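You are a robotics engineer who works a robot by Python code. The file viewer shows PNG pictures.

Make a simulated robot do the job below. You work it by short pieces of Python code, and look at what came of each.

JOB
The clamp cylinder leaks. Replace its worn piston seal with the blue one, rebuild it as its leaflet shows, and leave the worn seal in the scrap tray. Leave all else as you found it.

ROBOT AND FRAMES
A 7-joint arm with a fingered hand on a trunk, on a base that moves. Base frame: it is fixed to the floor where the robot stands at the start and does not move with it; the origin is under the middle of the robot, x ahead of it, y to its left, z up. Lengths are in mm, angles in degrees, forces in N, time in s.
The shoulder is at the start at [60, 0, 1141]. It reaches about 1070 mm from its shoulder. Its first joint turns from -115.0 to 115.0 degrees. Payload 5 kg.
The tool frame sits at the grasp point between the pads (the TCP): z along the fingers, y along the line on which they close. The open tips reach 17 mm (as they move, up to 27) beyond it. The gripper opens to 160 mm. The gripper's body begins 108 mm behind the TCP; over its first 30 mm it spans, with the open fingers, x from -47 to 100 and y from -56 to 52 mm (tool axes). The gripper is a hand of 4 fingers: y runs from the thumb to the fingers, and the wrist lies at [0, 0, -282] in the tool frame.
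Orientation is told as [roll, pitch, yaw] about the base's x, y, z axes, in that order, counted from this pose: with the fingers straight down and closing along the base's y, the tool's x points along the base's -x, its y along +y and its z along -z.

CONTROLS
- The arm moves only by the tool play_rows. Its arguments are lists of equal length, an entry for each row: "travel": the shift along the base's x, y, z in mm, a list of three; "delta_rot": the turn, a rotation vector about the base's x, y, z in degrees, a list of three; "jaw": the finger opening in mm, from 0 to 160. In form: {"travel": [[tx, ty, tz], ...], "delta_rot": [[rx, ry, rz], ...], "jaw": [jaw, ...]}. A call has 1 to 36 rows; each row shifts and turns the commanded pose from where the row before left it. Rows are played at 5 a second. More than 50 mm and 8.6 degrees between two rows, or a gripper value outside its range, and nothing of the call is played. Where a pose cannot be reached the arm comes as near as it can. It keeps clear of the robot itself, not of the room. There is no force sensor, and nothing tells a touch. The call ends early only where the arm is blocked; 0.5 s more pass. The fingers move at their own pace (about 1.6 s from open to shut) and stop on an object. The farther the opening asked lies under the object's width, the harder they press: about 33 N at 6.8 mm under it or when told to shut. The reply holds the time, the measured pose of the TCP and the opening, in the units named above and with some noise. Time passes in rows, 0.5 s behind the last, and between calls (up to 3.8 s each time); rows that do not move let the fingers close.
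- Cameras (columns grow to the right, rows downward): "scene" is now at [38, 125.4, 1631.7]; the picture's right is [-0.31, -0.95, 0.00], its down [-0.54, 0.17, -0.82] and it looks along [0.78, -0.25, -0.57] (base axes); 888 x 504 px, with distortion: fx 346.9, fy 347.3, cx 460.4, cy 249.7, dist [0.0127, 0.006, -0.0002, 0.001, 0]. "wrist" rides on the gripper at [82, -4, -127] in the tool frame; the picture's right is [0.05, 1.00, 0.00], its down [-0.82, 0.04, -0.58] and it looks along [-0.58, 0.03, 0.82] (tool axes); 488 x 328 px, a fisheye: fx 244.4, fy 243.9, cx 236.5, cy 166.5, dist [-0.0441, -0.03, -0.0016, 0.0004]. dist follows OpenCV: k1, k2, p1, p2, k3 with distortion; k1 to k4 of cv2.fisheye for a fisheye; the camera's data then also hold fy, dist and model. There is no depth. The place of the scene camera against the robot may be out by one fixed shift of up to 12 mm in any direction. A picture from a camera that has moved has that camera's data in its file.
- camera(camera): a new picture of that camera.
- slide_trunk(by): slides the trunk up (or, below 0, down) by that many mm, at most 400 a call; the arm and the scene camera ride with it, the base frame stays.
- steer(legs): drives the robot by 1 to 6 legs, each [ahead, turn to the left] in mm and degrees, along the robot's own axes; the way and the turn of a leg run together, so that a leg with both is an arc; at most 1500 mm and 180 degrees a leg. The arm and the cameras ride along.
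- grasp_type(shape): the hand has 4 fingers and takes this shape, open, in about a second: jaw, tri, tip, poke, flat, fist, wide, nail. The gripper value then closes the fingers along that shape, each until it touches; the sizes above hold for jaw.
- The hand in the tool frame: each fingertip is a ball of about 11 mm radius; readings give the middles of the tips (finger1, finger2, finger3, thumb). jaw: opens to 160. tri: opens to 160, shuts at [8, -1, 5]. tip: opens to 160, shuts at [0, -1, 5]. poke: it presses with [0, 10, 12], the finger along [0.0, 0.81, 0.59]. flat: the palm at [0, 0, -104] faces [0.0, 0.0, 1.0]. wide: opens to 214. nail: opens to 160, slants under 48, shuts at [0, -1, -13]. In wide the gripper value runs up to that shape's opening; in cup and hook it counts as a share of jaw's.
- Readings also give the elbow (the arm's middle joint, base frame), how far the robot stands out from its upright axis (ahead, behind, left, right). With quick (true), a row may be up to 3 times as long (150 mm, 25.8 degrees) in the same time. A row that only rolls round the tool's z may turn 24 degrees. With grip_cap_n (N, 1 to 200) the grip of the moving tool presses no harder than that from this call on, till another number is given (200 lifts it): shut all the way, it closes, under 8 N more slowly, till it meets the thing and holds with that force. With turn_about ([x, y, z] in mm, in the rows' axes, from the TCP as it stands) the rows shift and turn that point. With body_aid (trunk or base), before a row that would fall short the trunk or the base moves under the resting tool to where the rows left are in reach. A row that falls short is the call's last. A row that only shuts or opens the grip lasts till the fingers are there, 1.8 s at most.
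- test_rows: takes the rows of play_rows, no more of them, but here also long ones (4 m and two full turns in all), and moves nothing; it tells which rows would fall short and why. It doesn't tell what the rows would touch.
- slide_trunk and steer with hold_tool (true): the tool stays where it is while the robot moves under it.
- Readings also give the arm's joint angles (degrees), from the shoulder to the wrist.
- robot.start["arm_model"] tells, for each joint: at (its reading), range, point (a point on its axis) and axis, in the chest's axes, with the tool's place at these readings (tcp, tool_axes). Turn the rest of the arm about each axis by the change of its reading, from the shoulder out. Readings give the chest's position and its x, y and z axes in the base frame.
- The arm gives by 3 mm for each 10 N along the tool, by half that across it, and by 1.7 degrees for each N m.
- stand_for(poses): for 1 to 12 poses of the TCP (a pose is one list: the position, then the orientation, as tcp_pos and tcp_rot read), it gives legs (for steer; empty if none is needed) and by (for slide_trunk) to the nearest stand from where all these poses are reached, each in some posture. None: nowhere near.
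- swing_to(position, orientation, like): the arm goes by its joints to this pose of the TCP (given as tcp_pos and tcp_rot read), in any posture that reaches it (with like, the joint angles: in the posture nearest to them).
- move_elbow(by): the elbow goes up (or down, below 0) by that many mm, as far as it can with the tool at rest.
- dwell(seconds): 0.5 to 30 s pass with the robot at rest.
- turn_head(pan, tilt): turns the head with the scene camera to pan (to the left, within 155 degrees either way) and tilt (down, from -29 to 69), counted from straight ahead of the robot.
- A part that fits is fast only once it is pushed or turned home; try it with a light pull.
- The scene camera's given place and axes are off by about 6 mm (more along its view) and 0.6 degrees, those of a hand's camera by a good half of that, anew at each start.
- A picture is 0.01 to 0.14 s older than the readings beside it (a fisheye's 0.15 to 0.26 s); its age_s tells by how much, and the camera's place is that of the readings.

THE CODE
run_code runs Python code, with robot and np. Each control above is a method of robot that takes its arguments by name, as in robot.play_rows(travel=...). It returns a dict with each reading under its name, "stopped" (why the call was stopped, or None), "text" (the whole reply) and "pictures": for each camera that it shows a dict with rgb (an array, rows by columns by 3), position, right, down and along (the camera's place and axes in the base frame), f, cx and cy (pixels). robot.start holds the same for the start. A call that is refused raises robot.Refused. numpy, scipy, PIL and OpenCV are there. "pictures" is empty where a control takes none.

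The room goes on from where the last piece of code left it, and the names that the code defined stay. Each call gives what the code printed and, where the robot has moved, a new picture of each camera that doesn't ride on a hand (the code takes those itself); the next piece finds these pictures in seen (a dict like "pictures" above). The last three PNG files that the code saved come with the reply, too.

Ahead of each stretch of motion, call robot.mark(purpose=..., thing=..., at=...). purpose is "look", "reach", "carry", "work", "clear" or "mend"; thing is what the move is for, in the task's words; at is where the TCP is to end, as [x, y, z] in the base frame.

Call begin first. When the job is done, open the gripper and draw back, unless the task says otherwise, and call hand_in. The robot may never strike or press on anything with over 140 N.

Request:
begin()

```text
The code runs in /workdir/runs/start0.
time_s: 0.0
tcp_pos: [488.2, 242.4, 1103.8]
tcp_rot: [-0.1, 0.1, 0.0]
finger_gap: 160.1
shape: jaw
fingertips: [[29.8, 89.3, 6.4], [-0.2, 89.4, 7.3], [-29.8, 90.6, 7.3], [0.0, -92.8, 3.5]]
joint angles: [-11.0, 12.5, 21.3, 102.6, -26.9, 77.8, -78.1]
elbow: [175.6, 36.6, 1511.6]
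trunk travel left (down, up): [-750.0, 240.0]
robot x, y, heading: [-0.3, -2.3, -0.1]
stands out: [541.0, 302.0, 345.0, 345.0]
chest position: [0.6, -0.1, 1140.8]
chest axes: [[1.0, 0.0, 0.0], [0.0, 1.0, -0.0001], [0.0, 0.0001, 1.0]]
head pan, tilt: [-17.8, 34.8]
at 0 s; pictures: scene
```

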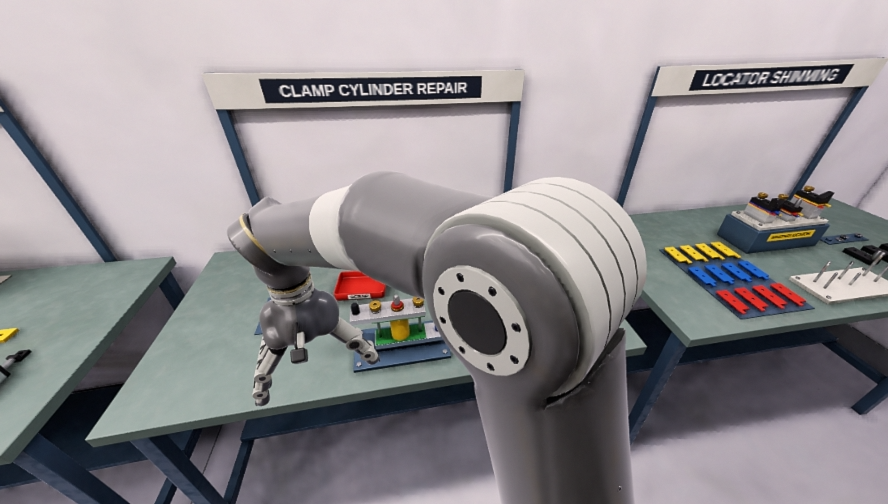

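```python
from PIL import Image
import cv2, json
print({k:v for k,v in robot.start.items() if k not in ('pictures','text')})
r=robot.camera(camera='wrist')
print(r['text'])
p=r['pictures']['wrist']
print({k:v for k,v in p.items() if k!='rgb'})
Image.fromarray(p['rgb']).resize((1464,984),Image.LANCZOS).save('w0.png')
s=robot.start['pictures']['scene']
print({k:v for k,v in s.items() if k!='rgb'})
Image.fromarray(s['rgb'][220:420,220:520]).resize((1500,1000),Image.LANCZOS).save('s0.png')
```

```text
{'stopped': None, 'time_s': 0.0, 'tcp_pos': [488.2, 242.4, 1103.8], 'tcp_rot': [-0.1, 0.1, 0.0], 'finger_gap': 160.1, 'shape': 'jaw', 'fingertips': [[29.8, 89.3, 6.4], [-0.2, 89.4, 7.3], [-29.8, 90.6, 7.3], [0.0, -92.8, 3.5]], 'joint angles': [-11.0, 12.5, 21.3, 102.6, -26.9, 77.8, -78.1], 'elbow': [175.6, 36.6, 1511.6], 'trunk travel left (down, up)': [-750.0, 240.0], 'robot x, y, heading': [-0.3, -2.3, -0.1], 'stands out': [541.0, 302.0, 345.0, 345.0], 'chest position': [0.6, -0.1, 1140.8], 'chest axes': [[1.0, 0.0, 0.0], [0.0, 1.0, -0.0001], [0.0, 0.0001, 1.0]], 'head pan, tilt': [-17.8, 34.8], 'arm_model': {'at': [-10.97, 12.47, 21.31, 102.57, -26.87, 77.76, -78.14], 'range': [[-112.0, 112.0], [-18.0, 155.0], [-147.0, 147.0], [2.0, 147.0], [-164.0, 164.0], [-164.0, 164.0], [-172.0, 172.0]], 'point': [[60.0, -0.1, -99.9], [60.0, -0.1, 0.1], [84.6, 4.6, 113.4], [174.5, 36.7, 369.9], [285.2, 106.7, 354.4], [487.8, 242.6, 245.2], [487.8, 242.7, 175.2]], 'axis': [[0.0, 0.0001, -1.0], [-0.1903, 0.9817, 0.0001], [0.212, 0.041, 0.9764], [-0.5257, 0.847, 0.0786], [0.758, 0.5083, -0.4087], [-0.1781, 0.8477, -0.4996], [0.0001, 0.0007, -1.0]], 'slides': [False, False, False, False, False, False, False], 'tcp': [487.8, 242.8, -36.6], 'tool_axes': [[-1.0, -0.0001, -0.0001], [-0.0001, 1.0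, 0.0007], [0.0001, 0.0007, -1.0]]}}
taken
{'position': array([ 405.1,  238.8, 1232. ]), 'right': array([-5.140e-02,  9.987e-01, -4.000e-04]), 'down': array([0.8159, 0.0421, 0.5767]), 'along': array([ 0.576 ,  0.0293, -0.817 ]), 'f': 244.4, 'cx': 236.5, 'cy': 166.5, 'fy': 243.9, 'dist': array([-0.0441, -0.03  , -0.0016,  0.0004]), 'model': 'fisheye', 'age_s': 0.21}
{'position': array([  38. ,  125.4, 1631.7]), 'right': array([-3.054e-01, -9.522e-01,  1.000e-04]), 'down': array([-0.544 ,  0.1743, -0.8208]), 'along': array([ 0.7815, -0.2507, -0.5713]), 'f': 346.9, 'cx': 460.4, 'cy': 249.7, 'fy': 347.3, 'dist': array([ 0.0127,  0.006 , -0.0002,  0.001 ,  0.    ]), 'model': 'radial', 'age_s': 0.052}
at 0 s; pictures: w0.png, s0.png
```

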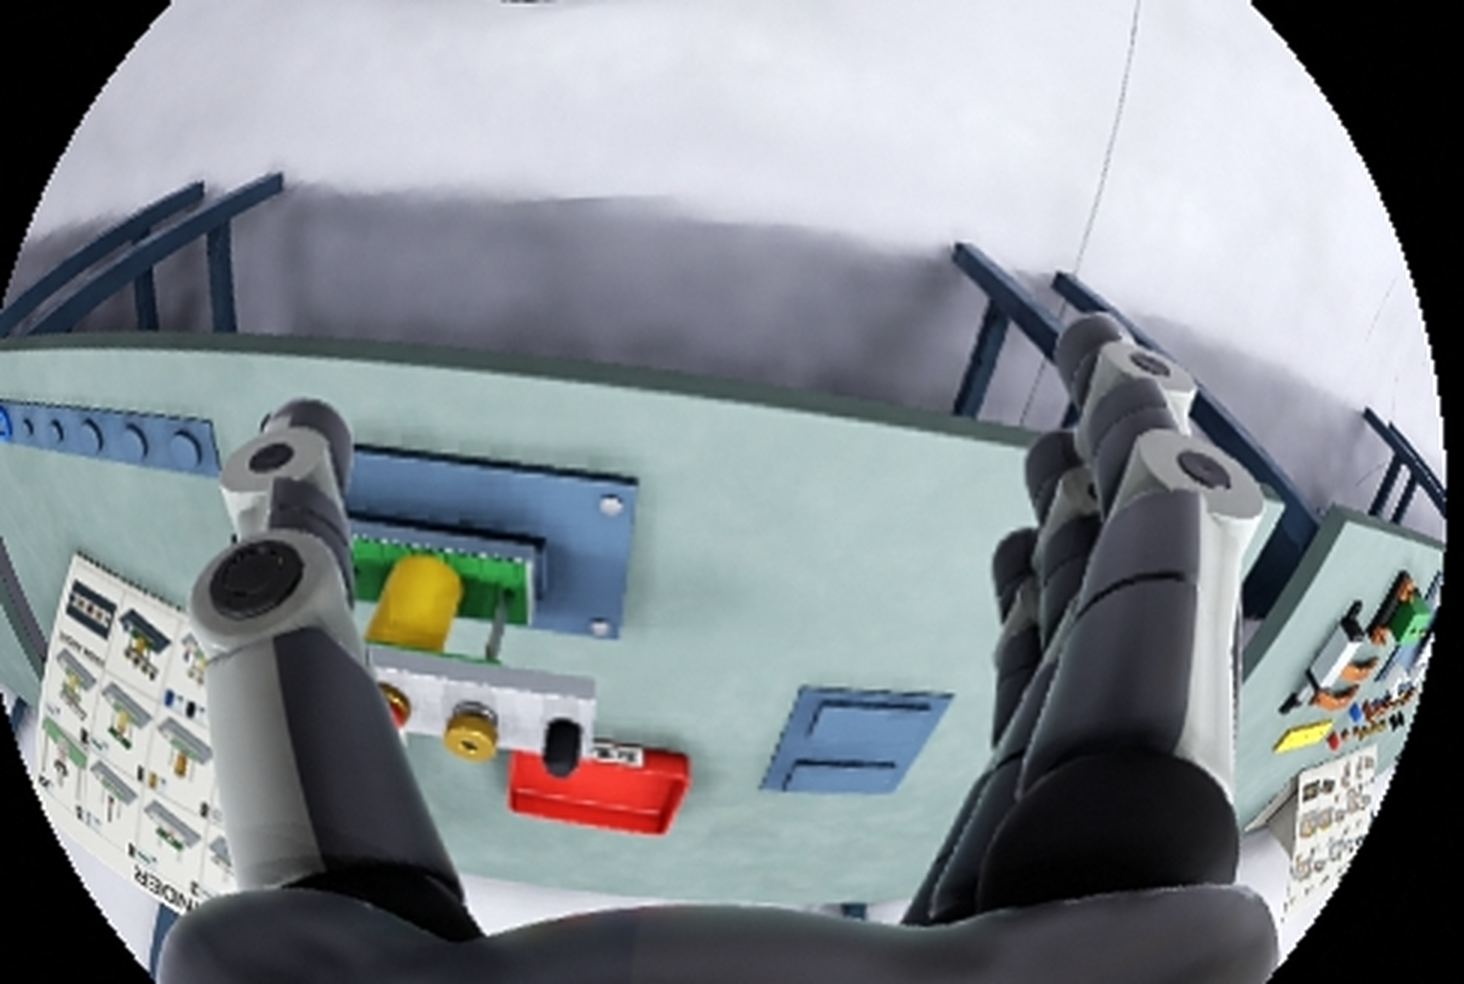

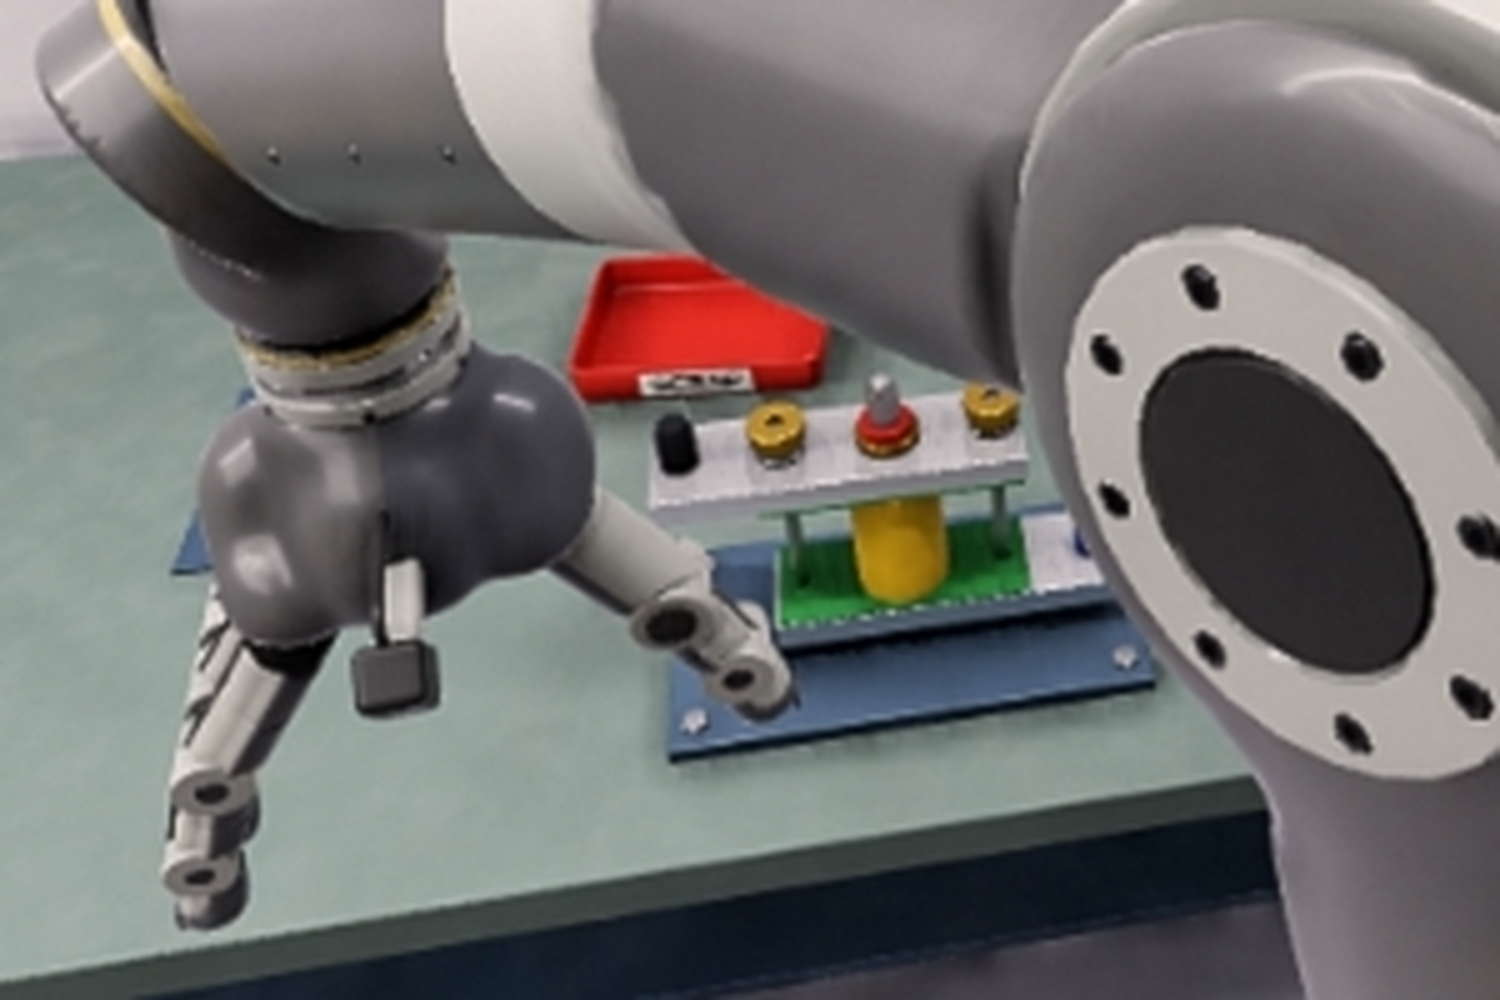

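```python
from scipy.spatial.transform import Rotation as Rot
from scipy.optimize import least_squares
import pickle
def ray(p,u,v):
    K=np.array([[p['f'],0,p['cx']],[0,p.get('fy',p['f']),p['cy']],[0,0,1.]])
    pt=np.array([[[u,v]]],float)
    if p['model']=='fisheye':
        x=(u-p['cx'])/p['f']; y=(v-p['cy'])/p['fy']; td=np.hypot(x,y); k=p['dist']; t=td
        for _ in range(30):
            f=t*(1+k[0]*t**2+k[1]*t**4+k[2]*t**6+k[3]*t**8)-td
            df=1+3*k[0]*t**2+5*k[1]*t**4+7*k[2]*t**6+9*k[3]*t**8
            t-=f/df
        c=np.array([np.sin(t)*x/max(td,1e-9),np.sin(t)*y/max(td,1e-9),np.cos(t)])
    else:
        n=cv2.undistortPoints(pt,K,np.array(p['dist']))[0,0]
        c=np.array([n[0],n[1],1.])
    d=c[0]*np.array(p['right'])+c[1]*np.array(p['down'])+c[2]*np.array(p['along'])
    return np.array(p['position'],float),d/np.linalg.norm(d)
def proj(p,P):
    P=np.atleast_2d(np.array(P,float))-np.array(p['position'])
    X=P@np.array(p['right']);Y=P@np.array(p['down']);Z=P@np.array(p['along'])
    k=p['dist']
    if p['model']=='fisheye':
        r=np.hypot(X,Y); t=np.arctan2(r,Z); td=t*(1+k[0]*t**2+k[1]*t**4+k[2]*t**6+k[3]*t**8)
        x=td*X/np.maximum(r,1e-9); y=td*Y/np.maximum(r,1e-9)
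    else:
        a=X/Z;b=Y/Z;r2=a*a+b*b; f=1+k[0]*r2+k[1]*r2**2+k[4]*r2**3
        x=a*f+2*k[2]*a*b+k[3]*(r2+2*a*a); y=b*f+k[2]*(r2+2*b*b)+2*k[3]*a*b
    return np.stack([p['f']*x+p['cx'],p['fy']*y+p['cy']],-1)
def onz(p,u,v,z):
    o,d=ray(p,u,v); return o+d*(z-o[2])/d[2]
def tri(obs):
    A=np.zeros((3,3));b=np.zeros(3);rs=[]
    for p,u,v in obs:
        o,d=ray(p,u,v); M=np.eye(3)-np.outer(d,d); A+=M;b+=M@o; rs.append((o,M))
    P=np.linalg.solve(A,b)
    return P.round(1),[round(float(np.linalg.norm(M@(P-o))),1) for o,M in rs]
def crop(p,x0,y0,x1,y1,k,name,grid=True,rot=False):
    im=cv2.resize(p['rgb'][y0:y1,x0:x1],None,fx=k,fy=k,interpolation=cv2.INTER_CUBIC)
    im=np.ascontiguousarray(im)
    if grid:
        st=10 if k>=6 else 20
        for x in range((x0//st+1)*st,x1,st):
            X=int((x-x0+.5)*k); cv2.line(im,(X,0),(X,8),(255,0,255),1); cv2.putText(im,str(x),(X-12,20),0,.4,(255,0,255),1)
        for y in range((y0//st+1)*st,y1,st):
            Y=int((y-y0+.5)*k); cv2.line(im,(0,Y),(8,Y),(255,0,255),1); cv2.putText(im,str(y),(10,Y+4),0,.4,(255,0,255),1)
    if rot: im=im[::-1,::-1]
    Image.fromarray(im).save(name)
W0=p;S0=s
def zz(u,v,x0,y0,k): return (x0+(u+.5)/k-.5,y0+(v+.5)/k-.5)
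print('bolt',tri([(S0,*zz(695,720,220,220,5)),(W0,*zz(611,505,0,0,3))]))
print('plate corner',tri([(S0,*zz(668,755,220,220,5)),(W0,*zz(638,482,0,0,3))]))
print('black',tri([(S0,*zz(675,425,220,220,5)),(W0,*zz(562,762,0,0,3))]))
print('nut',tri([(S0,*zz(775,420,220,220,5)),(W0,*zz(470,745,0,0,3))]))
for n,uv in dict(leafL=(80,553),leafb=(190,605),leaftop=(185,910),peg=(187,447),peg2=(10,420),tray=(600,790),rest=(860,740)).items():
    print(n,onz(W0,*zz(*uv,0,0,3),800).round())
```

```text
bolt (array([632.6, 197.8, 914. ]), [2.1, 2.1])
plate corner (array([621.6, 212.2, 907.1]), [2.3, 2.3])
black (array([ 711.6,  181.7, 1030.8]), [2.0, 2.0])
nut (array([ 700.3,  135.3, 1032.2]), [0.5, 0.5])
leafL [ 824. -486.  800.]
leafb [ 875. -293.  800.]
leaftop [ 2473. -1410.   800.]
peg [ 676. -201.  800.]
peg2 [ 638. -561.  800.]
tray [1109.  152.  800.]
rest [999. 421. 800.]
at 0 s; pictures: none, as the robot has not moved
```

```python
for n,uv in dict(leafL=(80,553),leafb=(190,605),peg=(187,447),peg2=(10,420),tray=(600,790),rest=(860,740),edge1=(300,345),edge2=(900,415)).items():
    print(n,onz(W0,*zz(*uv,0,0,3),900).round())
o,d=ray(W0,*zz(185,910,0,0,3)); print(o,d)
crop(W0,0,160,110,320,7,'a.png',grid=False,rot=True)
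R0=np.array([[-1,0,0],[0,1,0],[0,0,-1.]])
def Rof(rpy): return Rot.from_euler('xyz',rpy,degrees=True).as_matrix()@R0
def rpyof(R): return Rot.from_matrix(R@R0.T).as_euler('xyz',degrees=True)
print(Rof([0,-20,0]))
```

```text
leafL [ 727. -318.  900.]
leafb [ 766. -170.  900.]
peg [614. -99. 900.]
peg2 [ 584. -375.  900.]
tray [946. 172. 900.]
rest [862. 379. 900.]
edge1 [546.  19. 900.]
edge2 [579. 348. 900.]
[ 405.1  238.8 1232. ] [ 0.77168756 -0.61522909 -0.16121873]
[[-0.93969262  0.          0.34202014]
 [ 0.          1.          0.        ]
 [-0.34202014  0.         -0.93969262]]
at 0 s; pictures: a.png
```

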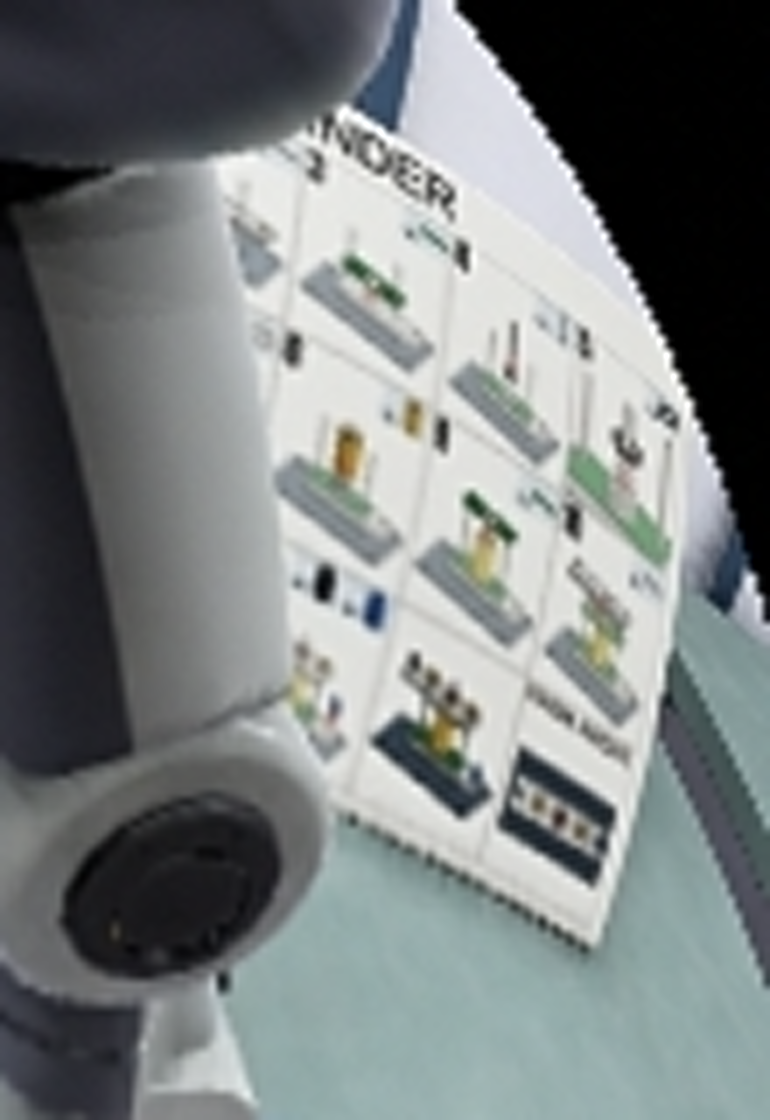

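```python
from scipy.spatial.transform import Slerp
C={'p':np.array(robot.start['tcp_pos'],float),'R':Rof([0,0,0]),'jaw':160.}
LAST={}
def show(r):
    LAST['r']=r
    print({k:r[k] for k in ('stopped','time_s','tcp_pos','tcp_rot','finger_gap','joint angles','elbow') if k in r})
def mkrows(way,step=40,rstep=7.5,ease=True):
    # way: list of (pos,R,jaw); polyline in pose space sampled with eased timing
    P=[C['p']]+[np.array(w[0],float) for w in way]
    Rs=[C['R']]; J=[C['jaw']]
    for w in way:
        Rs.append(Rs[-1] if w[1] is None else w[1]); J.append(J[-1] if w[2] is None else w[2])
    L=[max(np.linalg.norm(P[i+1]-P[i])/step,np.degrees(Rot.from_matrix(Rs[i+1]@Rs[i].T).magnitude())/rstep,1e-3) for i in range(len(way))]
    T=np.r_[0,np.cumsum(L)]
    if ease and T[-1]>1.5:
        n=int(np.ceil(T[-1]))+1
        w=np.ones(n); w[0]=.55; w[-1]=.45
        s=np.cumsum(w)/w.sum()*T[-1]
    else:
        n=max(1,int(np.ceil(T[-1]-1e-6))); s=np.arange(1,n+1)/n*T[-1]
    s=np.minimum(s,T[-1])
    sl=Slerp(T,Rot.from_matrix(np.array(Rs)))
    pp=np.stack([np.interp(s,T,np.array(P)[:,k]) for k in range(3)],1)
    return [(pp[i],sl(s[i]).as_matrix(),float(np.interp(s[i],T,J))) for i in range(n)]
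def torows(poses):
    tr=[];dr=[];jw=[];p=C['p'];R=C['R']
    for q,Q,j in poses:
        tr.append([float(x) for x in q-p]); dr.append([float(x) for x in np.degrees(Rot.from_matrix(Q@R.T).as_rotvec())]); jw.append(float(j)); p=q;R=Q
    return dict(travel=tr,delta_rot=dr,jaw=jw)
def play(poses,**kw):
    r=None
    for i in range(0,len(poses),36):
        ch=poses[i:i+36]
        r=robot.play_rows(**torows(ch),**kw)
        C['p'],C['R'],C['jaw']=np.array(ch[-1][0],float),ch[-1][1],ch[-1][2]
        if r['stopped']:
            print('STOPPED',r['text']); C['p']=np.array(r['tcp_pos'],float); C['R']=Rof(r['tcp_rot']); break
    show(r); return r
def go(way,step=40,rstep=7.5,ease=True,**kw): return play(mkrows(way,step,rstep,ease),**kw)
def test(way,step=40,rstep=7.5):
    r=robot.test_rows(**torows(mkrows(way,step,rstep)[:36])); print(r['text']); return r
PICS={}
def wpic(name):
    p=robot.camera(camera='wrist')['pictures']['wrist']; PICS[name]=p; return p
def spic(name):
    p=robot.camera(camera='scene')['pictures']['scene']; PICS[name]=p; return p
def full(p,name,k=3,rot=False,grid=True): crop(p,0,0,p['rgb'].shape[1],p['rgb'].shape[0],k,name,grid=grid,rot=rot)
test([([560,70,1120],Rof([0,-10,-5]),160),([630,-125,1100],Rof([0,-25,-14]),160)])
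robot.mark(purpose='look',thing='leaflet',at=[630,-125,1100])
r=go([([560,70,1120],Rof([0,-10,-5]),160)])
W1=wpic('W1')
r=go([([630,-125,1100],Rof([0,-25,-14]),160)])
W2=wpic('W2')
full(W1,'a.png',rot=True,grid=False);full(W2,'b.png',rot=True,grid=False)
```

```text
every row is in reach
fingertips at the last pose, as now bent (base frame): [[628.0, -31.0, 1082.0], [654.0, -38.0, 1094.0], [681.0, -45.0, 1107.0], [609.0, -214.0, 1097.0]]
{'stopped': None, 'time_s': 1.7, 'tcp_pos': [558.3, 70.8, 1119.0], 'tcp_rot': [0.1, -9.9, -5.0], 'finger_gap': 160.1, 'joint angles': [2.3, 6.2, 12.4, 108.0, -22.4, 66.1, -91.0], 'elbow': [142.0, 2.7, 1519.6]}
{'stopped': None, 'time_s': 3.6, 'tcp_pos': [629.8, -122.7, 1102.6], 'tcp_rot': [0.2, -24.9, -14.0], 'finger_gap': 160.1, 'joint angles': [15.0, 9.4, 3.4, 110.1, -13.2, 41.3, -96.7], 'elbow': [157.2, -25.0, 1516.9]}
at 4 s; pictures: scene, a.png, b.png
```

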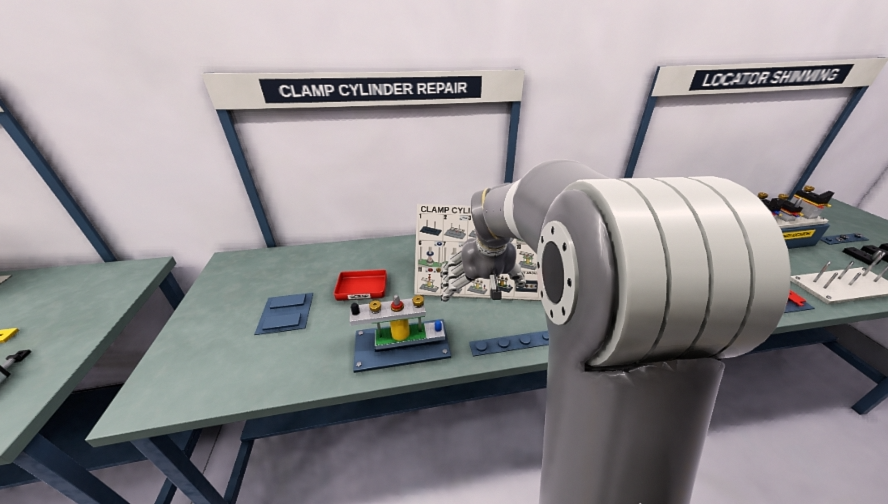

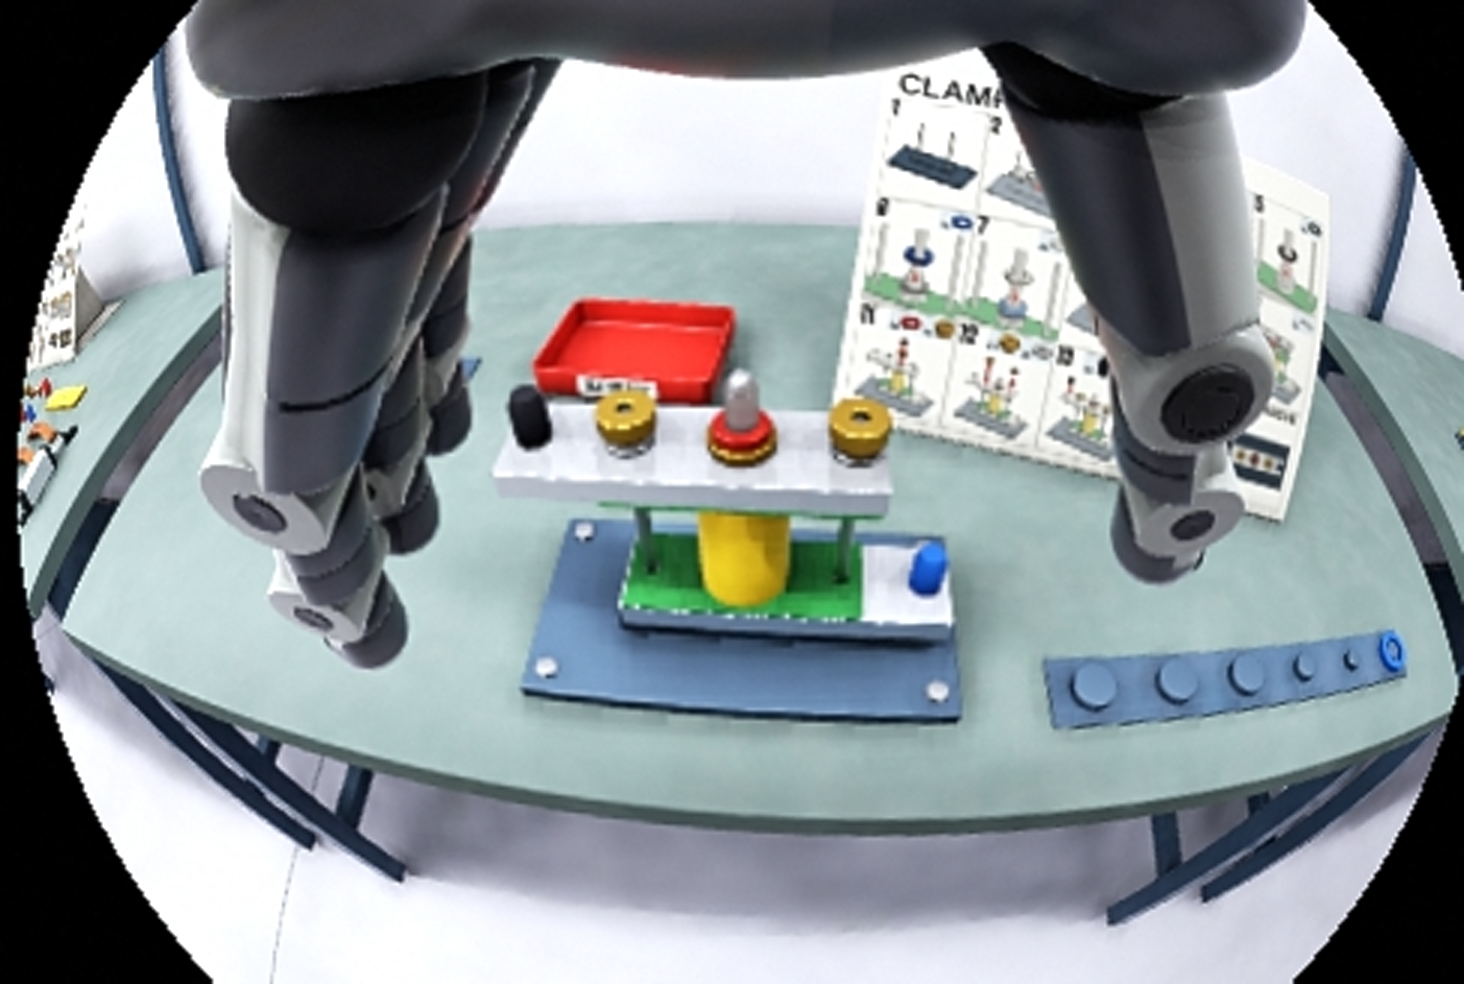

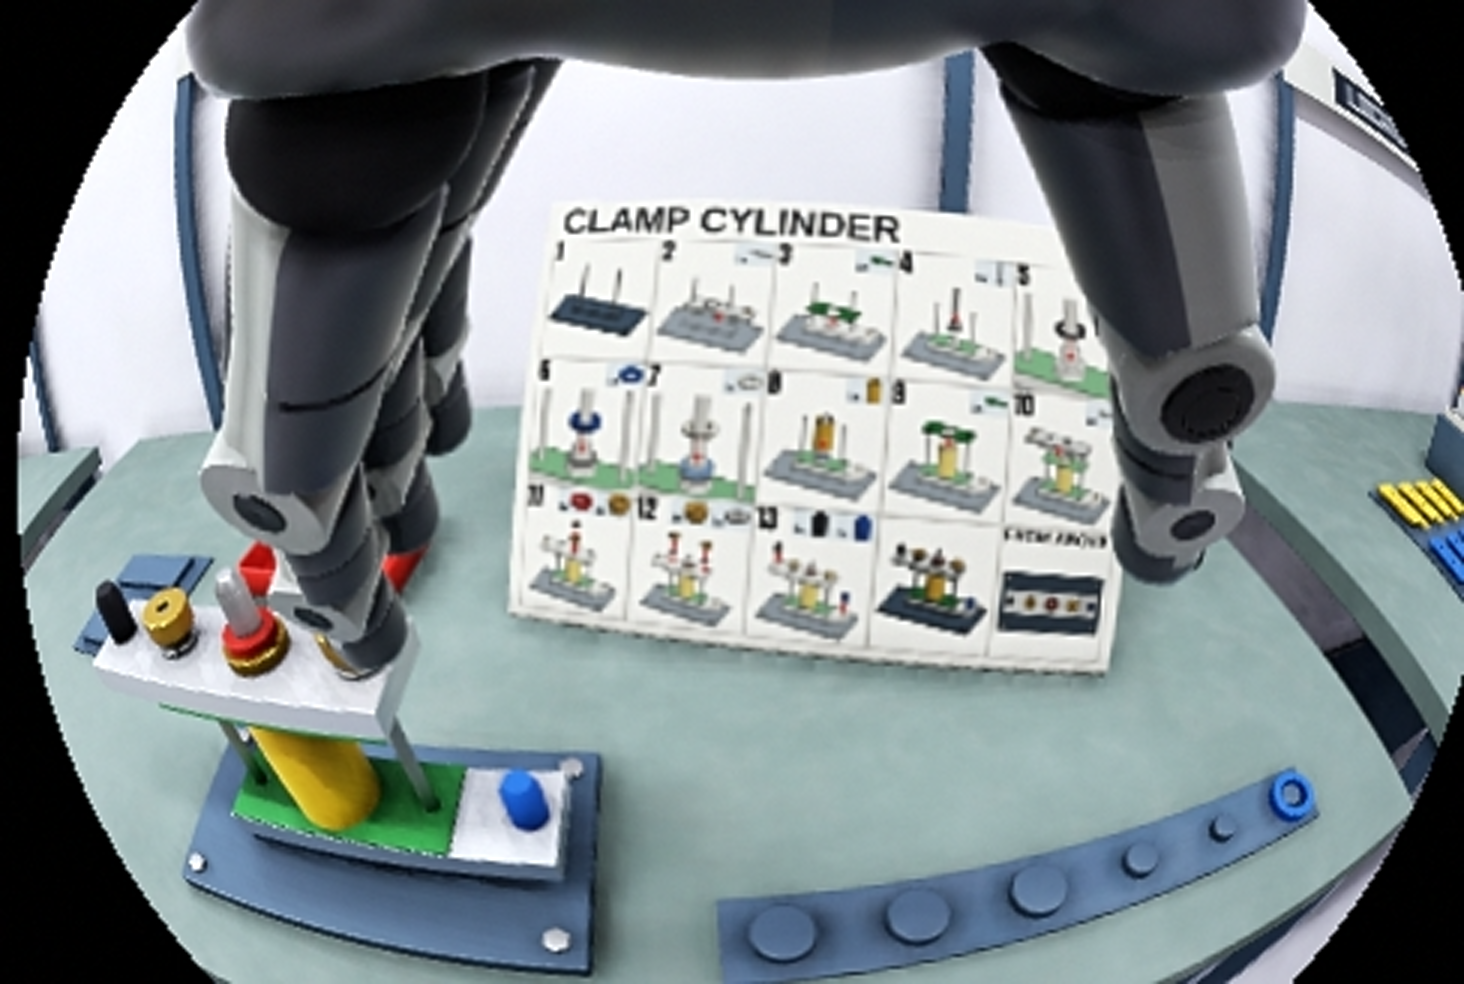

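```python
S1=seen['scene']; PICS['S1']=S1
def rr(u,v,k=3,W=488,H=328): # from 180-rotated full picture
    return ((W*k-1-u+.5)/k-.5,(H*k-1-v+.5)/k-.5)
print('leaf BR',tri([(W1,*rr(1282,520)),(W2,*rr(1106,673)),(W0,*zz(80,553,0,0,3))]))
print('leaf BL',onz(W2,*rr(508,614),900), onz(S1,415,296,900))
print('leaf TL',tri([(W2,*rr(552,200)),(S1,417,204.5)]))
crop(W2,105,95,330,270,7,'a.png',grid=False,rot=True)
crop(S1,240,250,560,390,5,'b.png')
crop(W1,150,80,330,220,8,'c.png',grid=False,rot=True)
```

```text
leaf BR (array([ 782.3, -419.9,  841. ]), [3.8, 3.2, 3.1])
leaf BL [852.94978668 -20.19040837 900.        ] [843.12234925  14.70269757 900.        ]
leaf TL (array([1035.6,  -53.1, 1115.2]), [6.7, 6.7])
at 4 s; pictures: a.png, b.png, c.png
```

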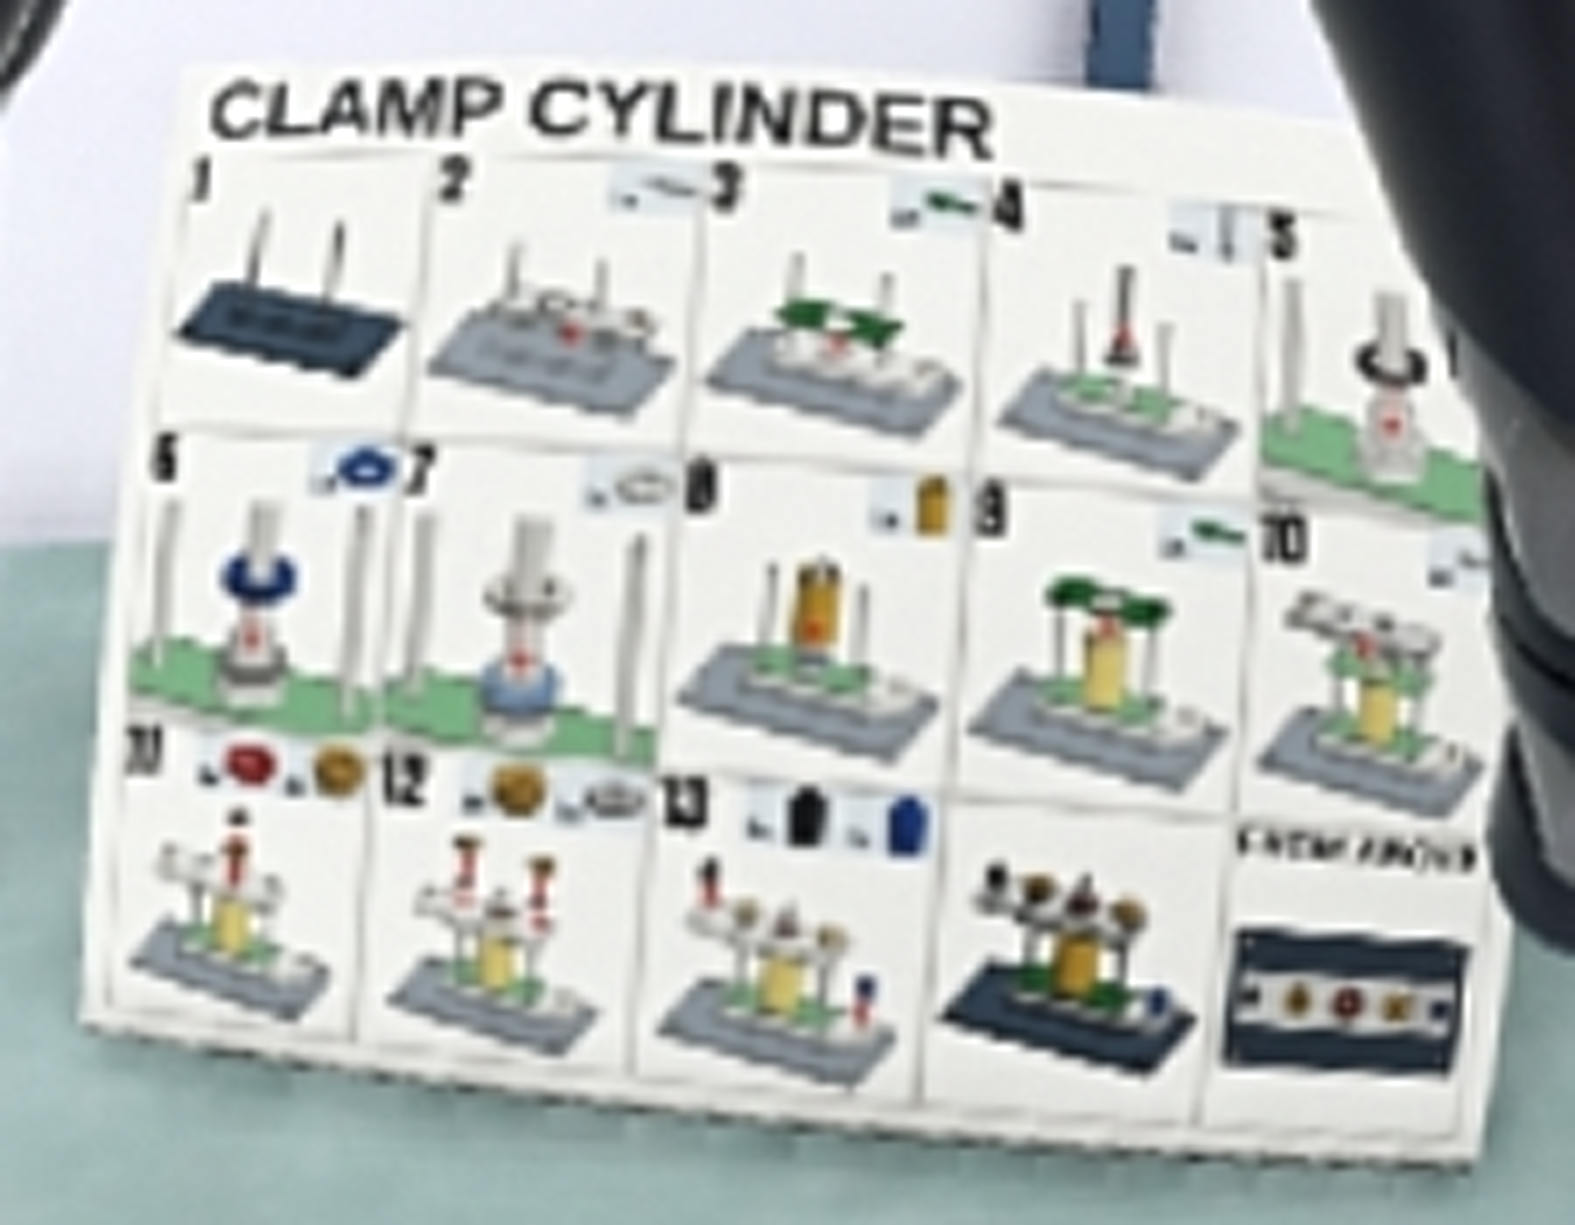

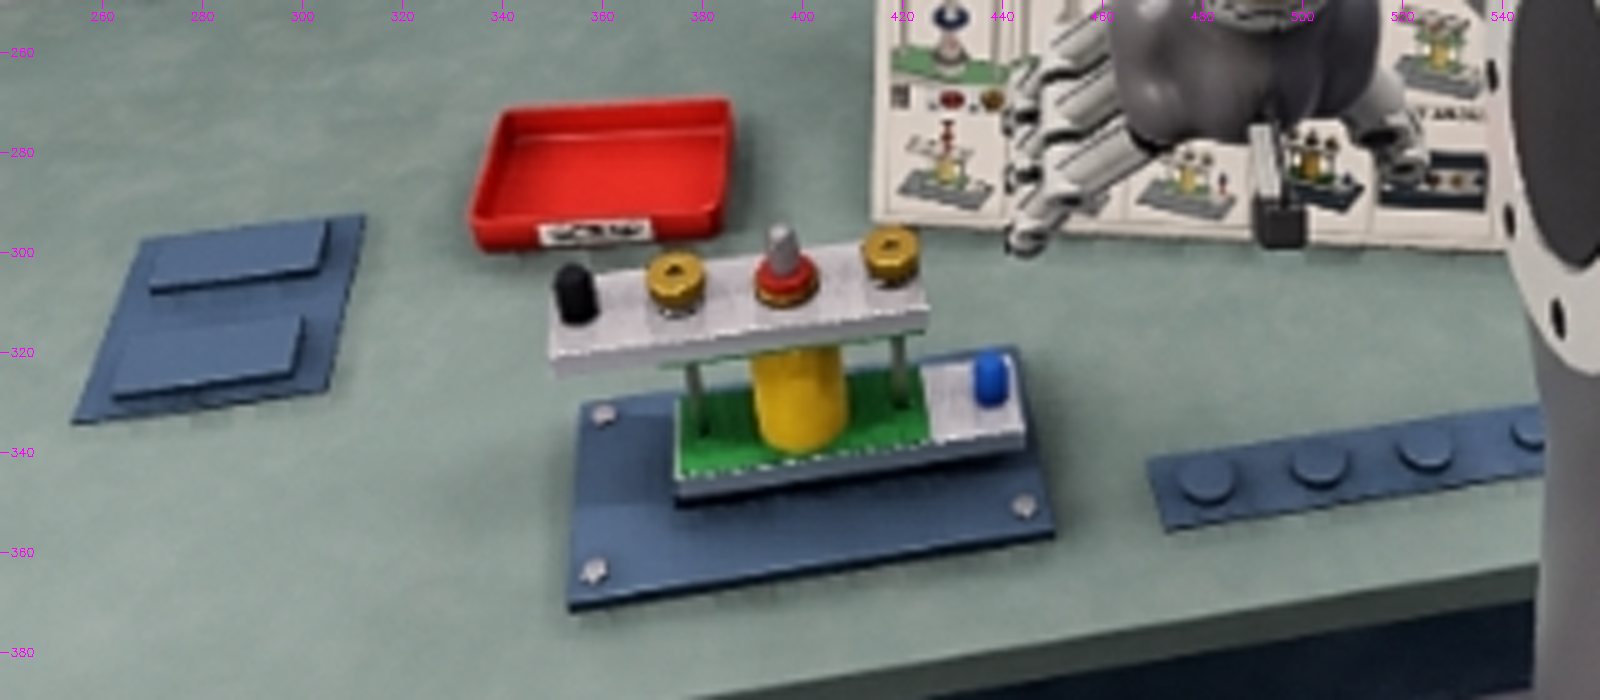

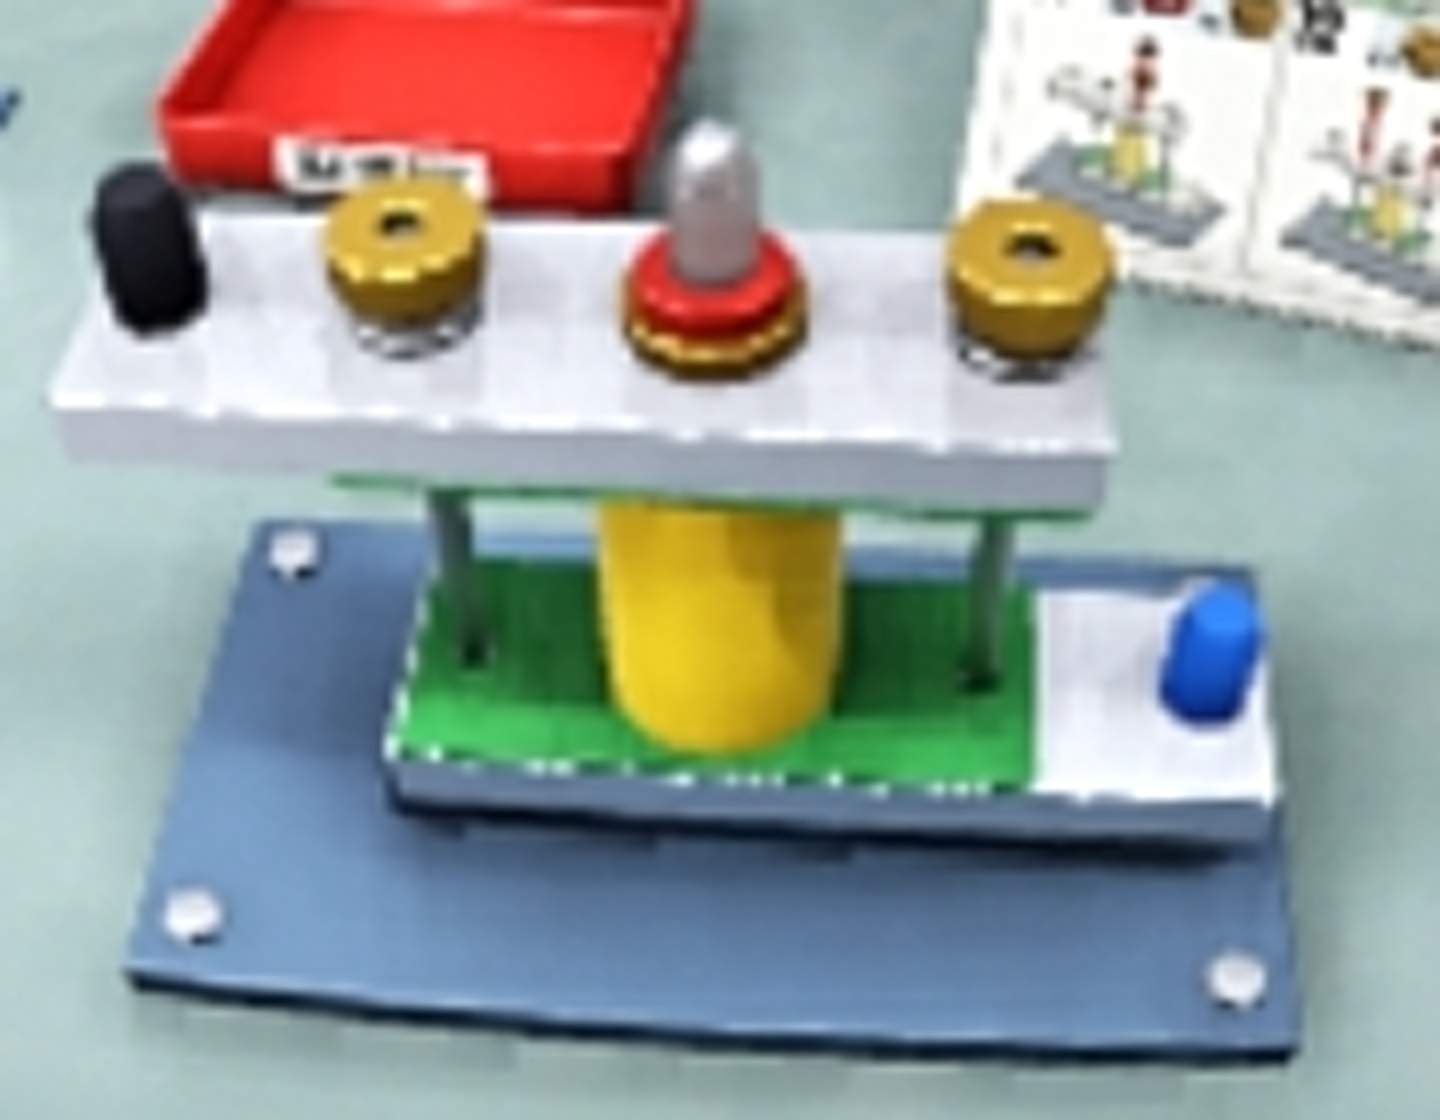

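```python
PICS['W0']=W0;PICS['S0']=S0
def rc(u,v,x0,y0,x1,y1,k): # from 180-rotated crop
    return (x0+((x1-x0)*k-1-u+.5)/k-.5,y0+((y1-y0)*k-1-v+.5)/k-.5)
c1=lambda u,v: rc(u,v,150,80,330,220,8)
s1=lambda u,v: zz(u,v,240,250,5)
w0=lambda u,v: zz(u,v,0,0,3)
pts={
'boltNL':[(W1,*c1(193,913)),(W2,*rr(197,861)),(W0,*w0(611,505)),(S1,*s1(594,570))],
'boltNR':[(W1,*c1(1236,976)),(W2,*rr(556,939)),(S1,*s1(1024,505))],
'boltFL':[(W1,*c1(293,549)),(W0,*w0(600,627)),(S1,*s1(603,413))],
'nutL':[(W1,*c1(400,226)),(W2,*rr(165,606)),(W0,*w0(470,747)),(S1,*s1(675,271))],
'nutR':[(W1,*c1(1030,248)),(S1,*s1(890,246))],
'peg1':[(W1,*rr(1095,684)),(W2,*rr(783,932)),(W0,*w0(187,447)),(S1,*s1(1207,479))],
'peg2':[(W1,*rr(1179,680)),(W2,*rr(917,914)),(W0,*w0(137,440)),(S1,*s1(1318,463))],
'peg3':[(W1,*rr(1248,673)),(W2,*rr(1039,887)),(S1,*s1(1425,447))],
'seal':[(W1,*rr(1393,651)),(W2,*rr(1291,795))],
'stripNL':[(W1,*rr(1054,728)),(S1,*s1(1166,531))],
'stripFL':[(W1,*rr(1044,660)),(W2,*rr(718,902)),(W0,*w0(220,473)),(S1,*s1(1147,458))],
'leafBL':[(W2,*rr(508,614)),(S1,*s1(871,222))],
}
for k,v in pts.items():
    print(k,tri(v), tri([o for o in v if o[0] is not S1]) if sum(o[0] is not S1 for o in v)>1 else '')
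```

```text
boltNL (array([678.8, 194.6, 854.5]), [4.5, 0.4, 5.5, 10.1]) (array([676. , 189.4, 858.9]), [1.0, 0.6, 1.0])
boltNR (array([654.7, -36.1, 852.3]), [8.8, 2.3, 10.9]) (array([648.8, -40.9, 866.5]), [0.7, 0.7])
boltFL (array([785.8, 182.1, 858.8]), [5.1, 4.4, 9.2]) (array([788.2, 177.5, 856.7]), [0.8, 0.8])
nutL (array([ 726.8,  128.7, 1012.5]), [3.4, 1.3, 3.6, 7.8]) (array([ 726.2,  125.6, 1014.3]), [0.7, 0.6, 1.0])
nutR (array([ 586.8,   44.4, 1122.7]), [0.8, 0.8]) 
peg1 (array([ 639.9, -139.7,  859.6]), [7.4, 6.3, 1.3, 13.8]) (array([ 644.3, -147.6,  855.1]), [3.0, 1.1, 2.3])
peg2 (array([ 631.7, -202.5,  861.5]), [8.0, 7.1, 1.3, 13.8]) (array([ 638.4, -214.4,  852.9]), [3.8, 1.6, 2.5])
peg3 (array([ 619.3, -259.8,  872.4]), [6.0, 8.9, 14.7]) (array([ 626.8, -272.8,  866.2]), [0.3, 0.3])
seal (array([ 601.3, -456.8,  875.4]), [0.3, 0.3]) (array([ 601.3, -456.8,  875.4]), [0.3, 0.3])
stripNL (array([606.6, -96.9, 870.5]), [9.3, 9.3]) 
stripFL (array([ 665.1, -113.1,  855.9]), [5.4, 6.5, 2.4, 13.0]) (array([ 668.9, -120.1,  851.8]), [1.8, 0.3, 1.8])
leafBL (array([952.9,   2.8, 814.8]), [3.2, 3.2])
at 4 s; pictures: none, as the robot has not moved
```

```python
BL=onz(W2,*rr(508,614),850);BR=onz(W2,*rr(1106,673),850);print(BL,BR)
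print('title C',tri([(W2,*rr(574,221)),(W1,*rr(910,86))]))
print('num 1',tri([(W2,*rr(561,250)),(W1,*rr(896,108))]))
print('num 5',tri([(W2,*rr(1023,276)),(W1,*rr(1259,203))]))
print('seal6',tri([(W2,*rr(586,421)),(W1,*rr(919,256))]))
print('icon11',tri([(W2,*rr(581,502)),(W1,*rr(911,323))]))
def campose(p,R):
    q=dict(W2); q['position']=np.array(p)+R@np.array([82,-4,-127.])
    q['right']=R@CR[:,0];q['down']=R@CR[:,1];q['along']=R@CR[:,2]; return q
Rm=Rof(LAST['r']['tcp_rot'])
CR=Rm.T@np.stack([W2['right'],W2['down'],W2['along']],1); print(CR, Rm.T@(W2['position']-np.array(LAST['r']['tcp_pos'])))
```

```text
[914.60700283  -6.65182884 850.        ] [ 771.19431505 -408.44518419  850.        ]
title C (array([1036.8,  -74.1, 1101. ]), [0.4, 0.4])
num 1 (array([1035.9,  -63.7, 1080. ]), [0.3, 0.3])
num 5 (array([ 928.8, -374.2, 1082.3]), [1.0, 1.0])
seal6 (array([964.4, -77. , 973.9]), [0.5, 0.5])
icon11 (array([934.5, -69.6, 927.9]), [0.9, 0.9])
[[ 0.05080617 -0.81470888 -0.57764112]
 [ 0.99869248  0.04288808  0.02759974]
 [ 0.00228306 -0.57830246  0.81583636]] [  82.75253953   -5.05223114 -127.40118587]
at 4 s; pictures: none, as the robot has not moved
```

```python
tgt=[865,-140,1020]
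test([(tgt,Rof([0,-25,-19]),160)])
robot.mark(purpose='look',thing='leaflet',at=tgt)
r=go([(tgt,Rof([0,-25,-19]),160)])
W3=wpic('W3')
full(W3,'a.png',k=4,rot=True,grid=False)
```

```text
every row is in reach
fingertips at the last pose, as now bent (base frame): [[871.0, -46.0, 1003.0], [897.0, -55.0, 1015.0], [922.0, -64.0, 1028.0], [837.0, -227.0, 1017.0]]
{'stopped': None, 'time_s': 5.7, 'tcp_pos': [863.8, -138.9, 1019.7], 'tcp_rot': [-0.3, -24.8, -18.6], 'finger_gap': 160.1, 'joint angles': [8.5, 48.4, 0.5, 60.9, -21.3, 54.4, -90.3], 'elbow': [371.1, -47.6, 1367.3]}
at 6 s; pictures: scene, a.png
```

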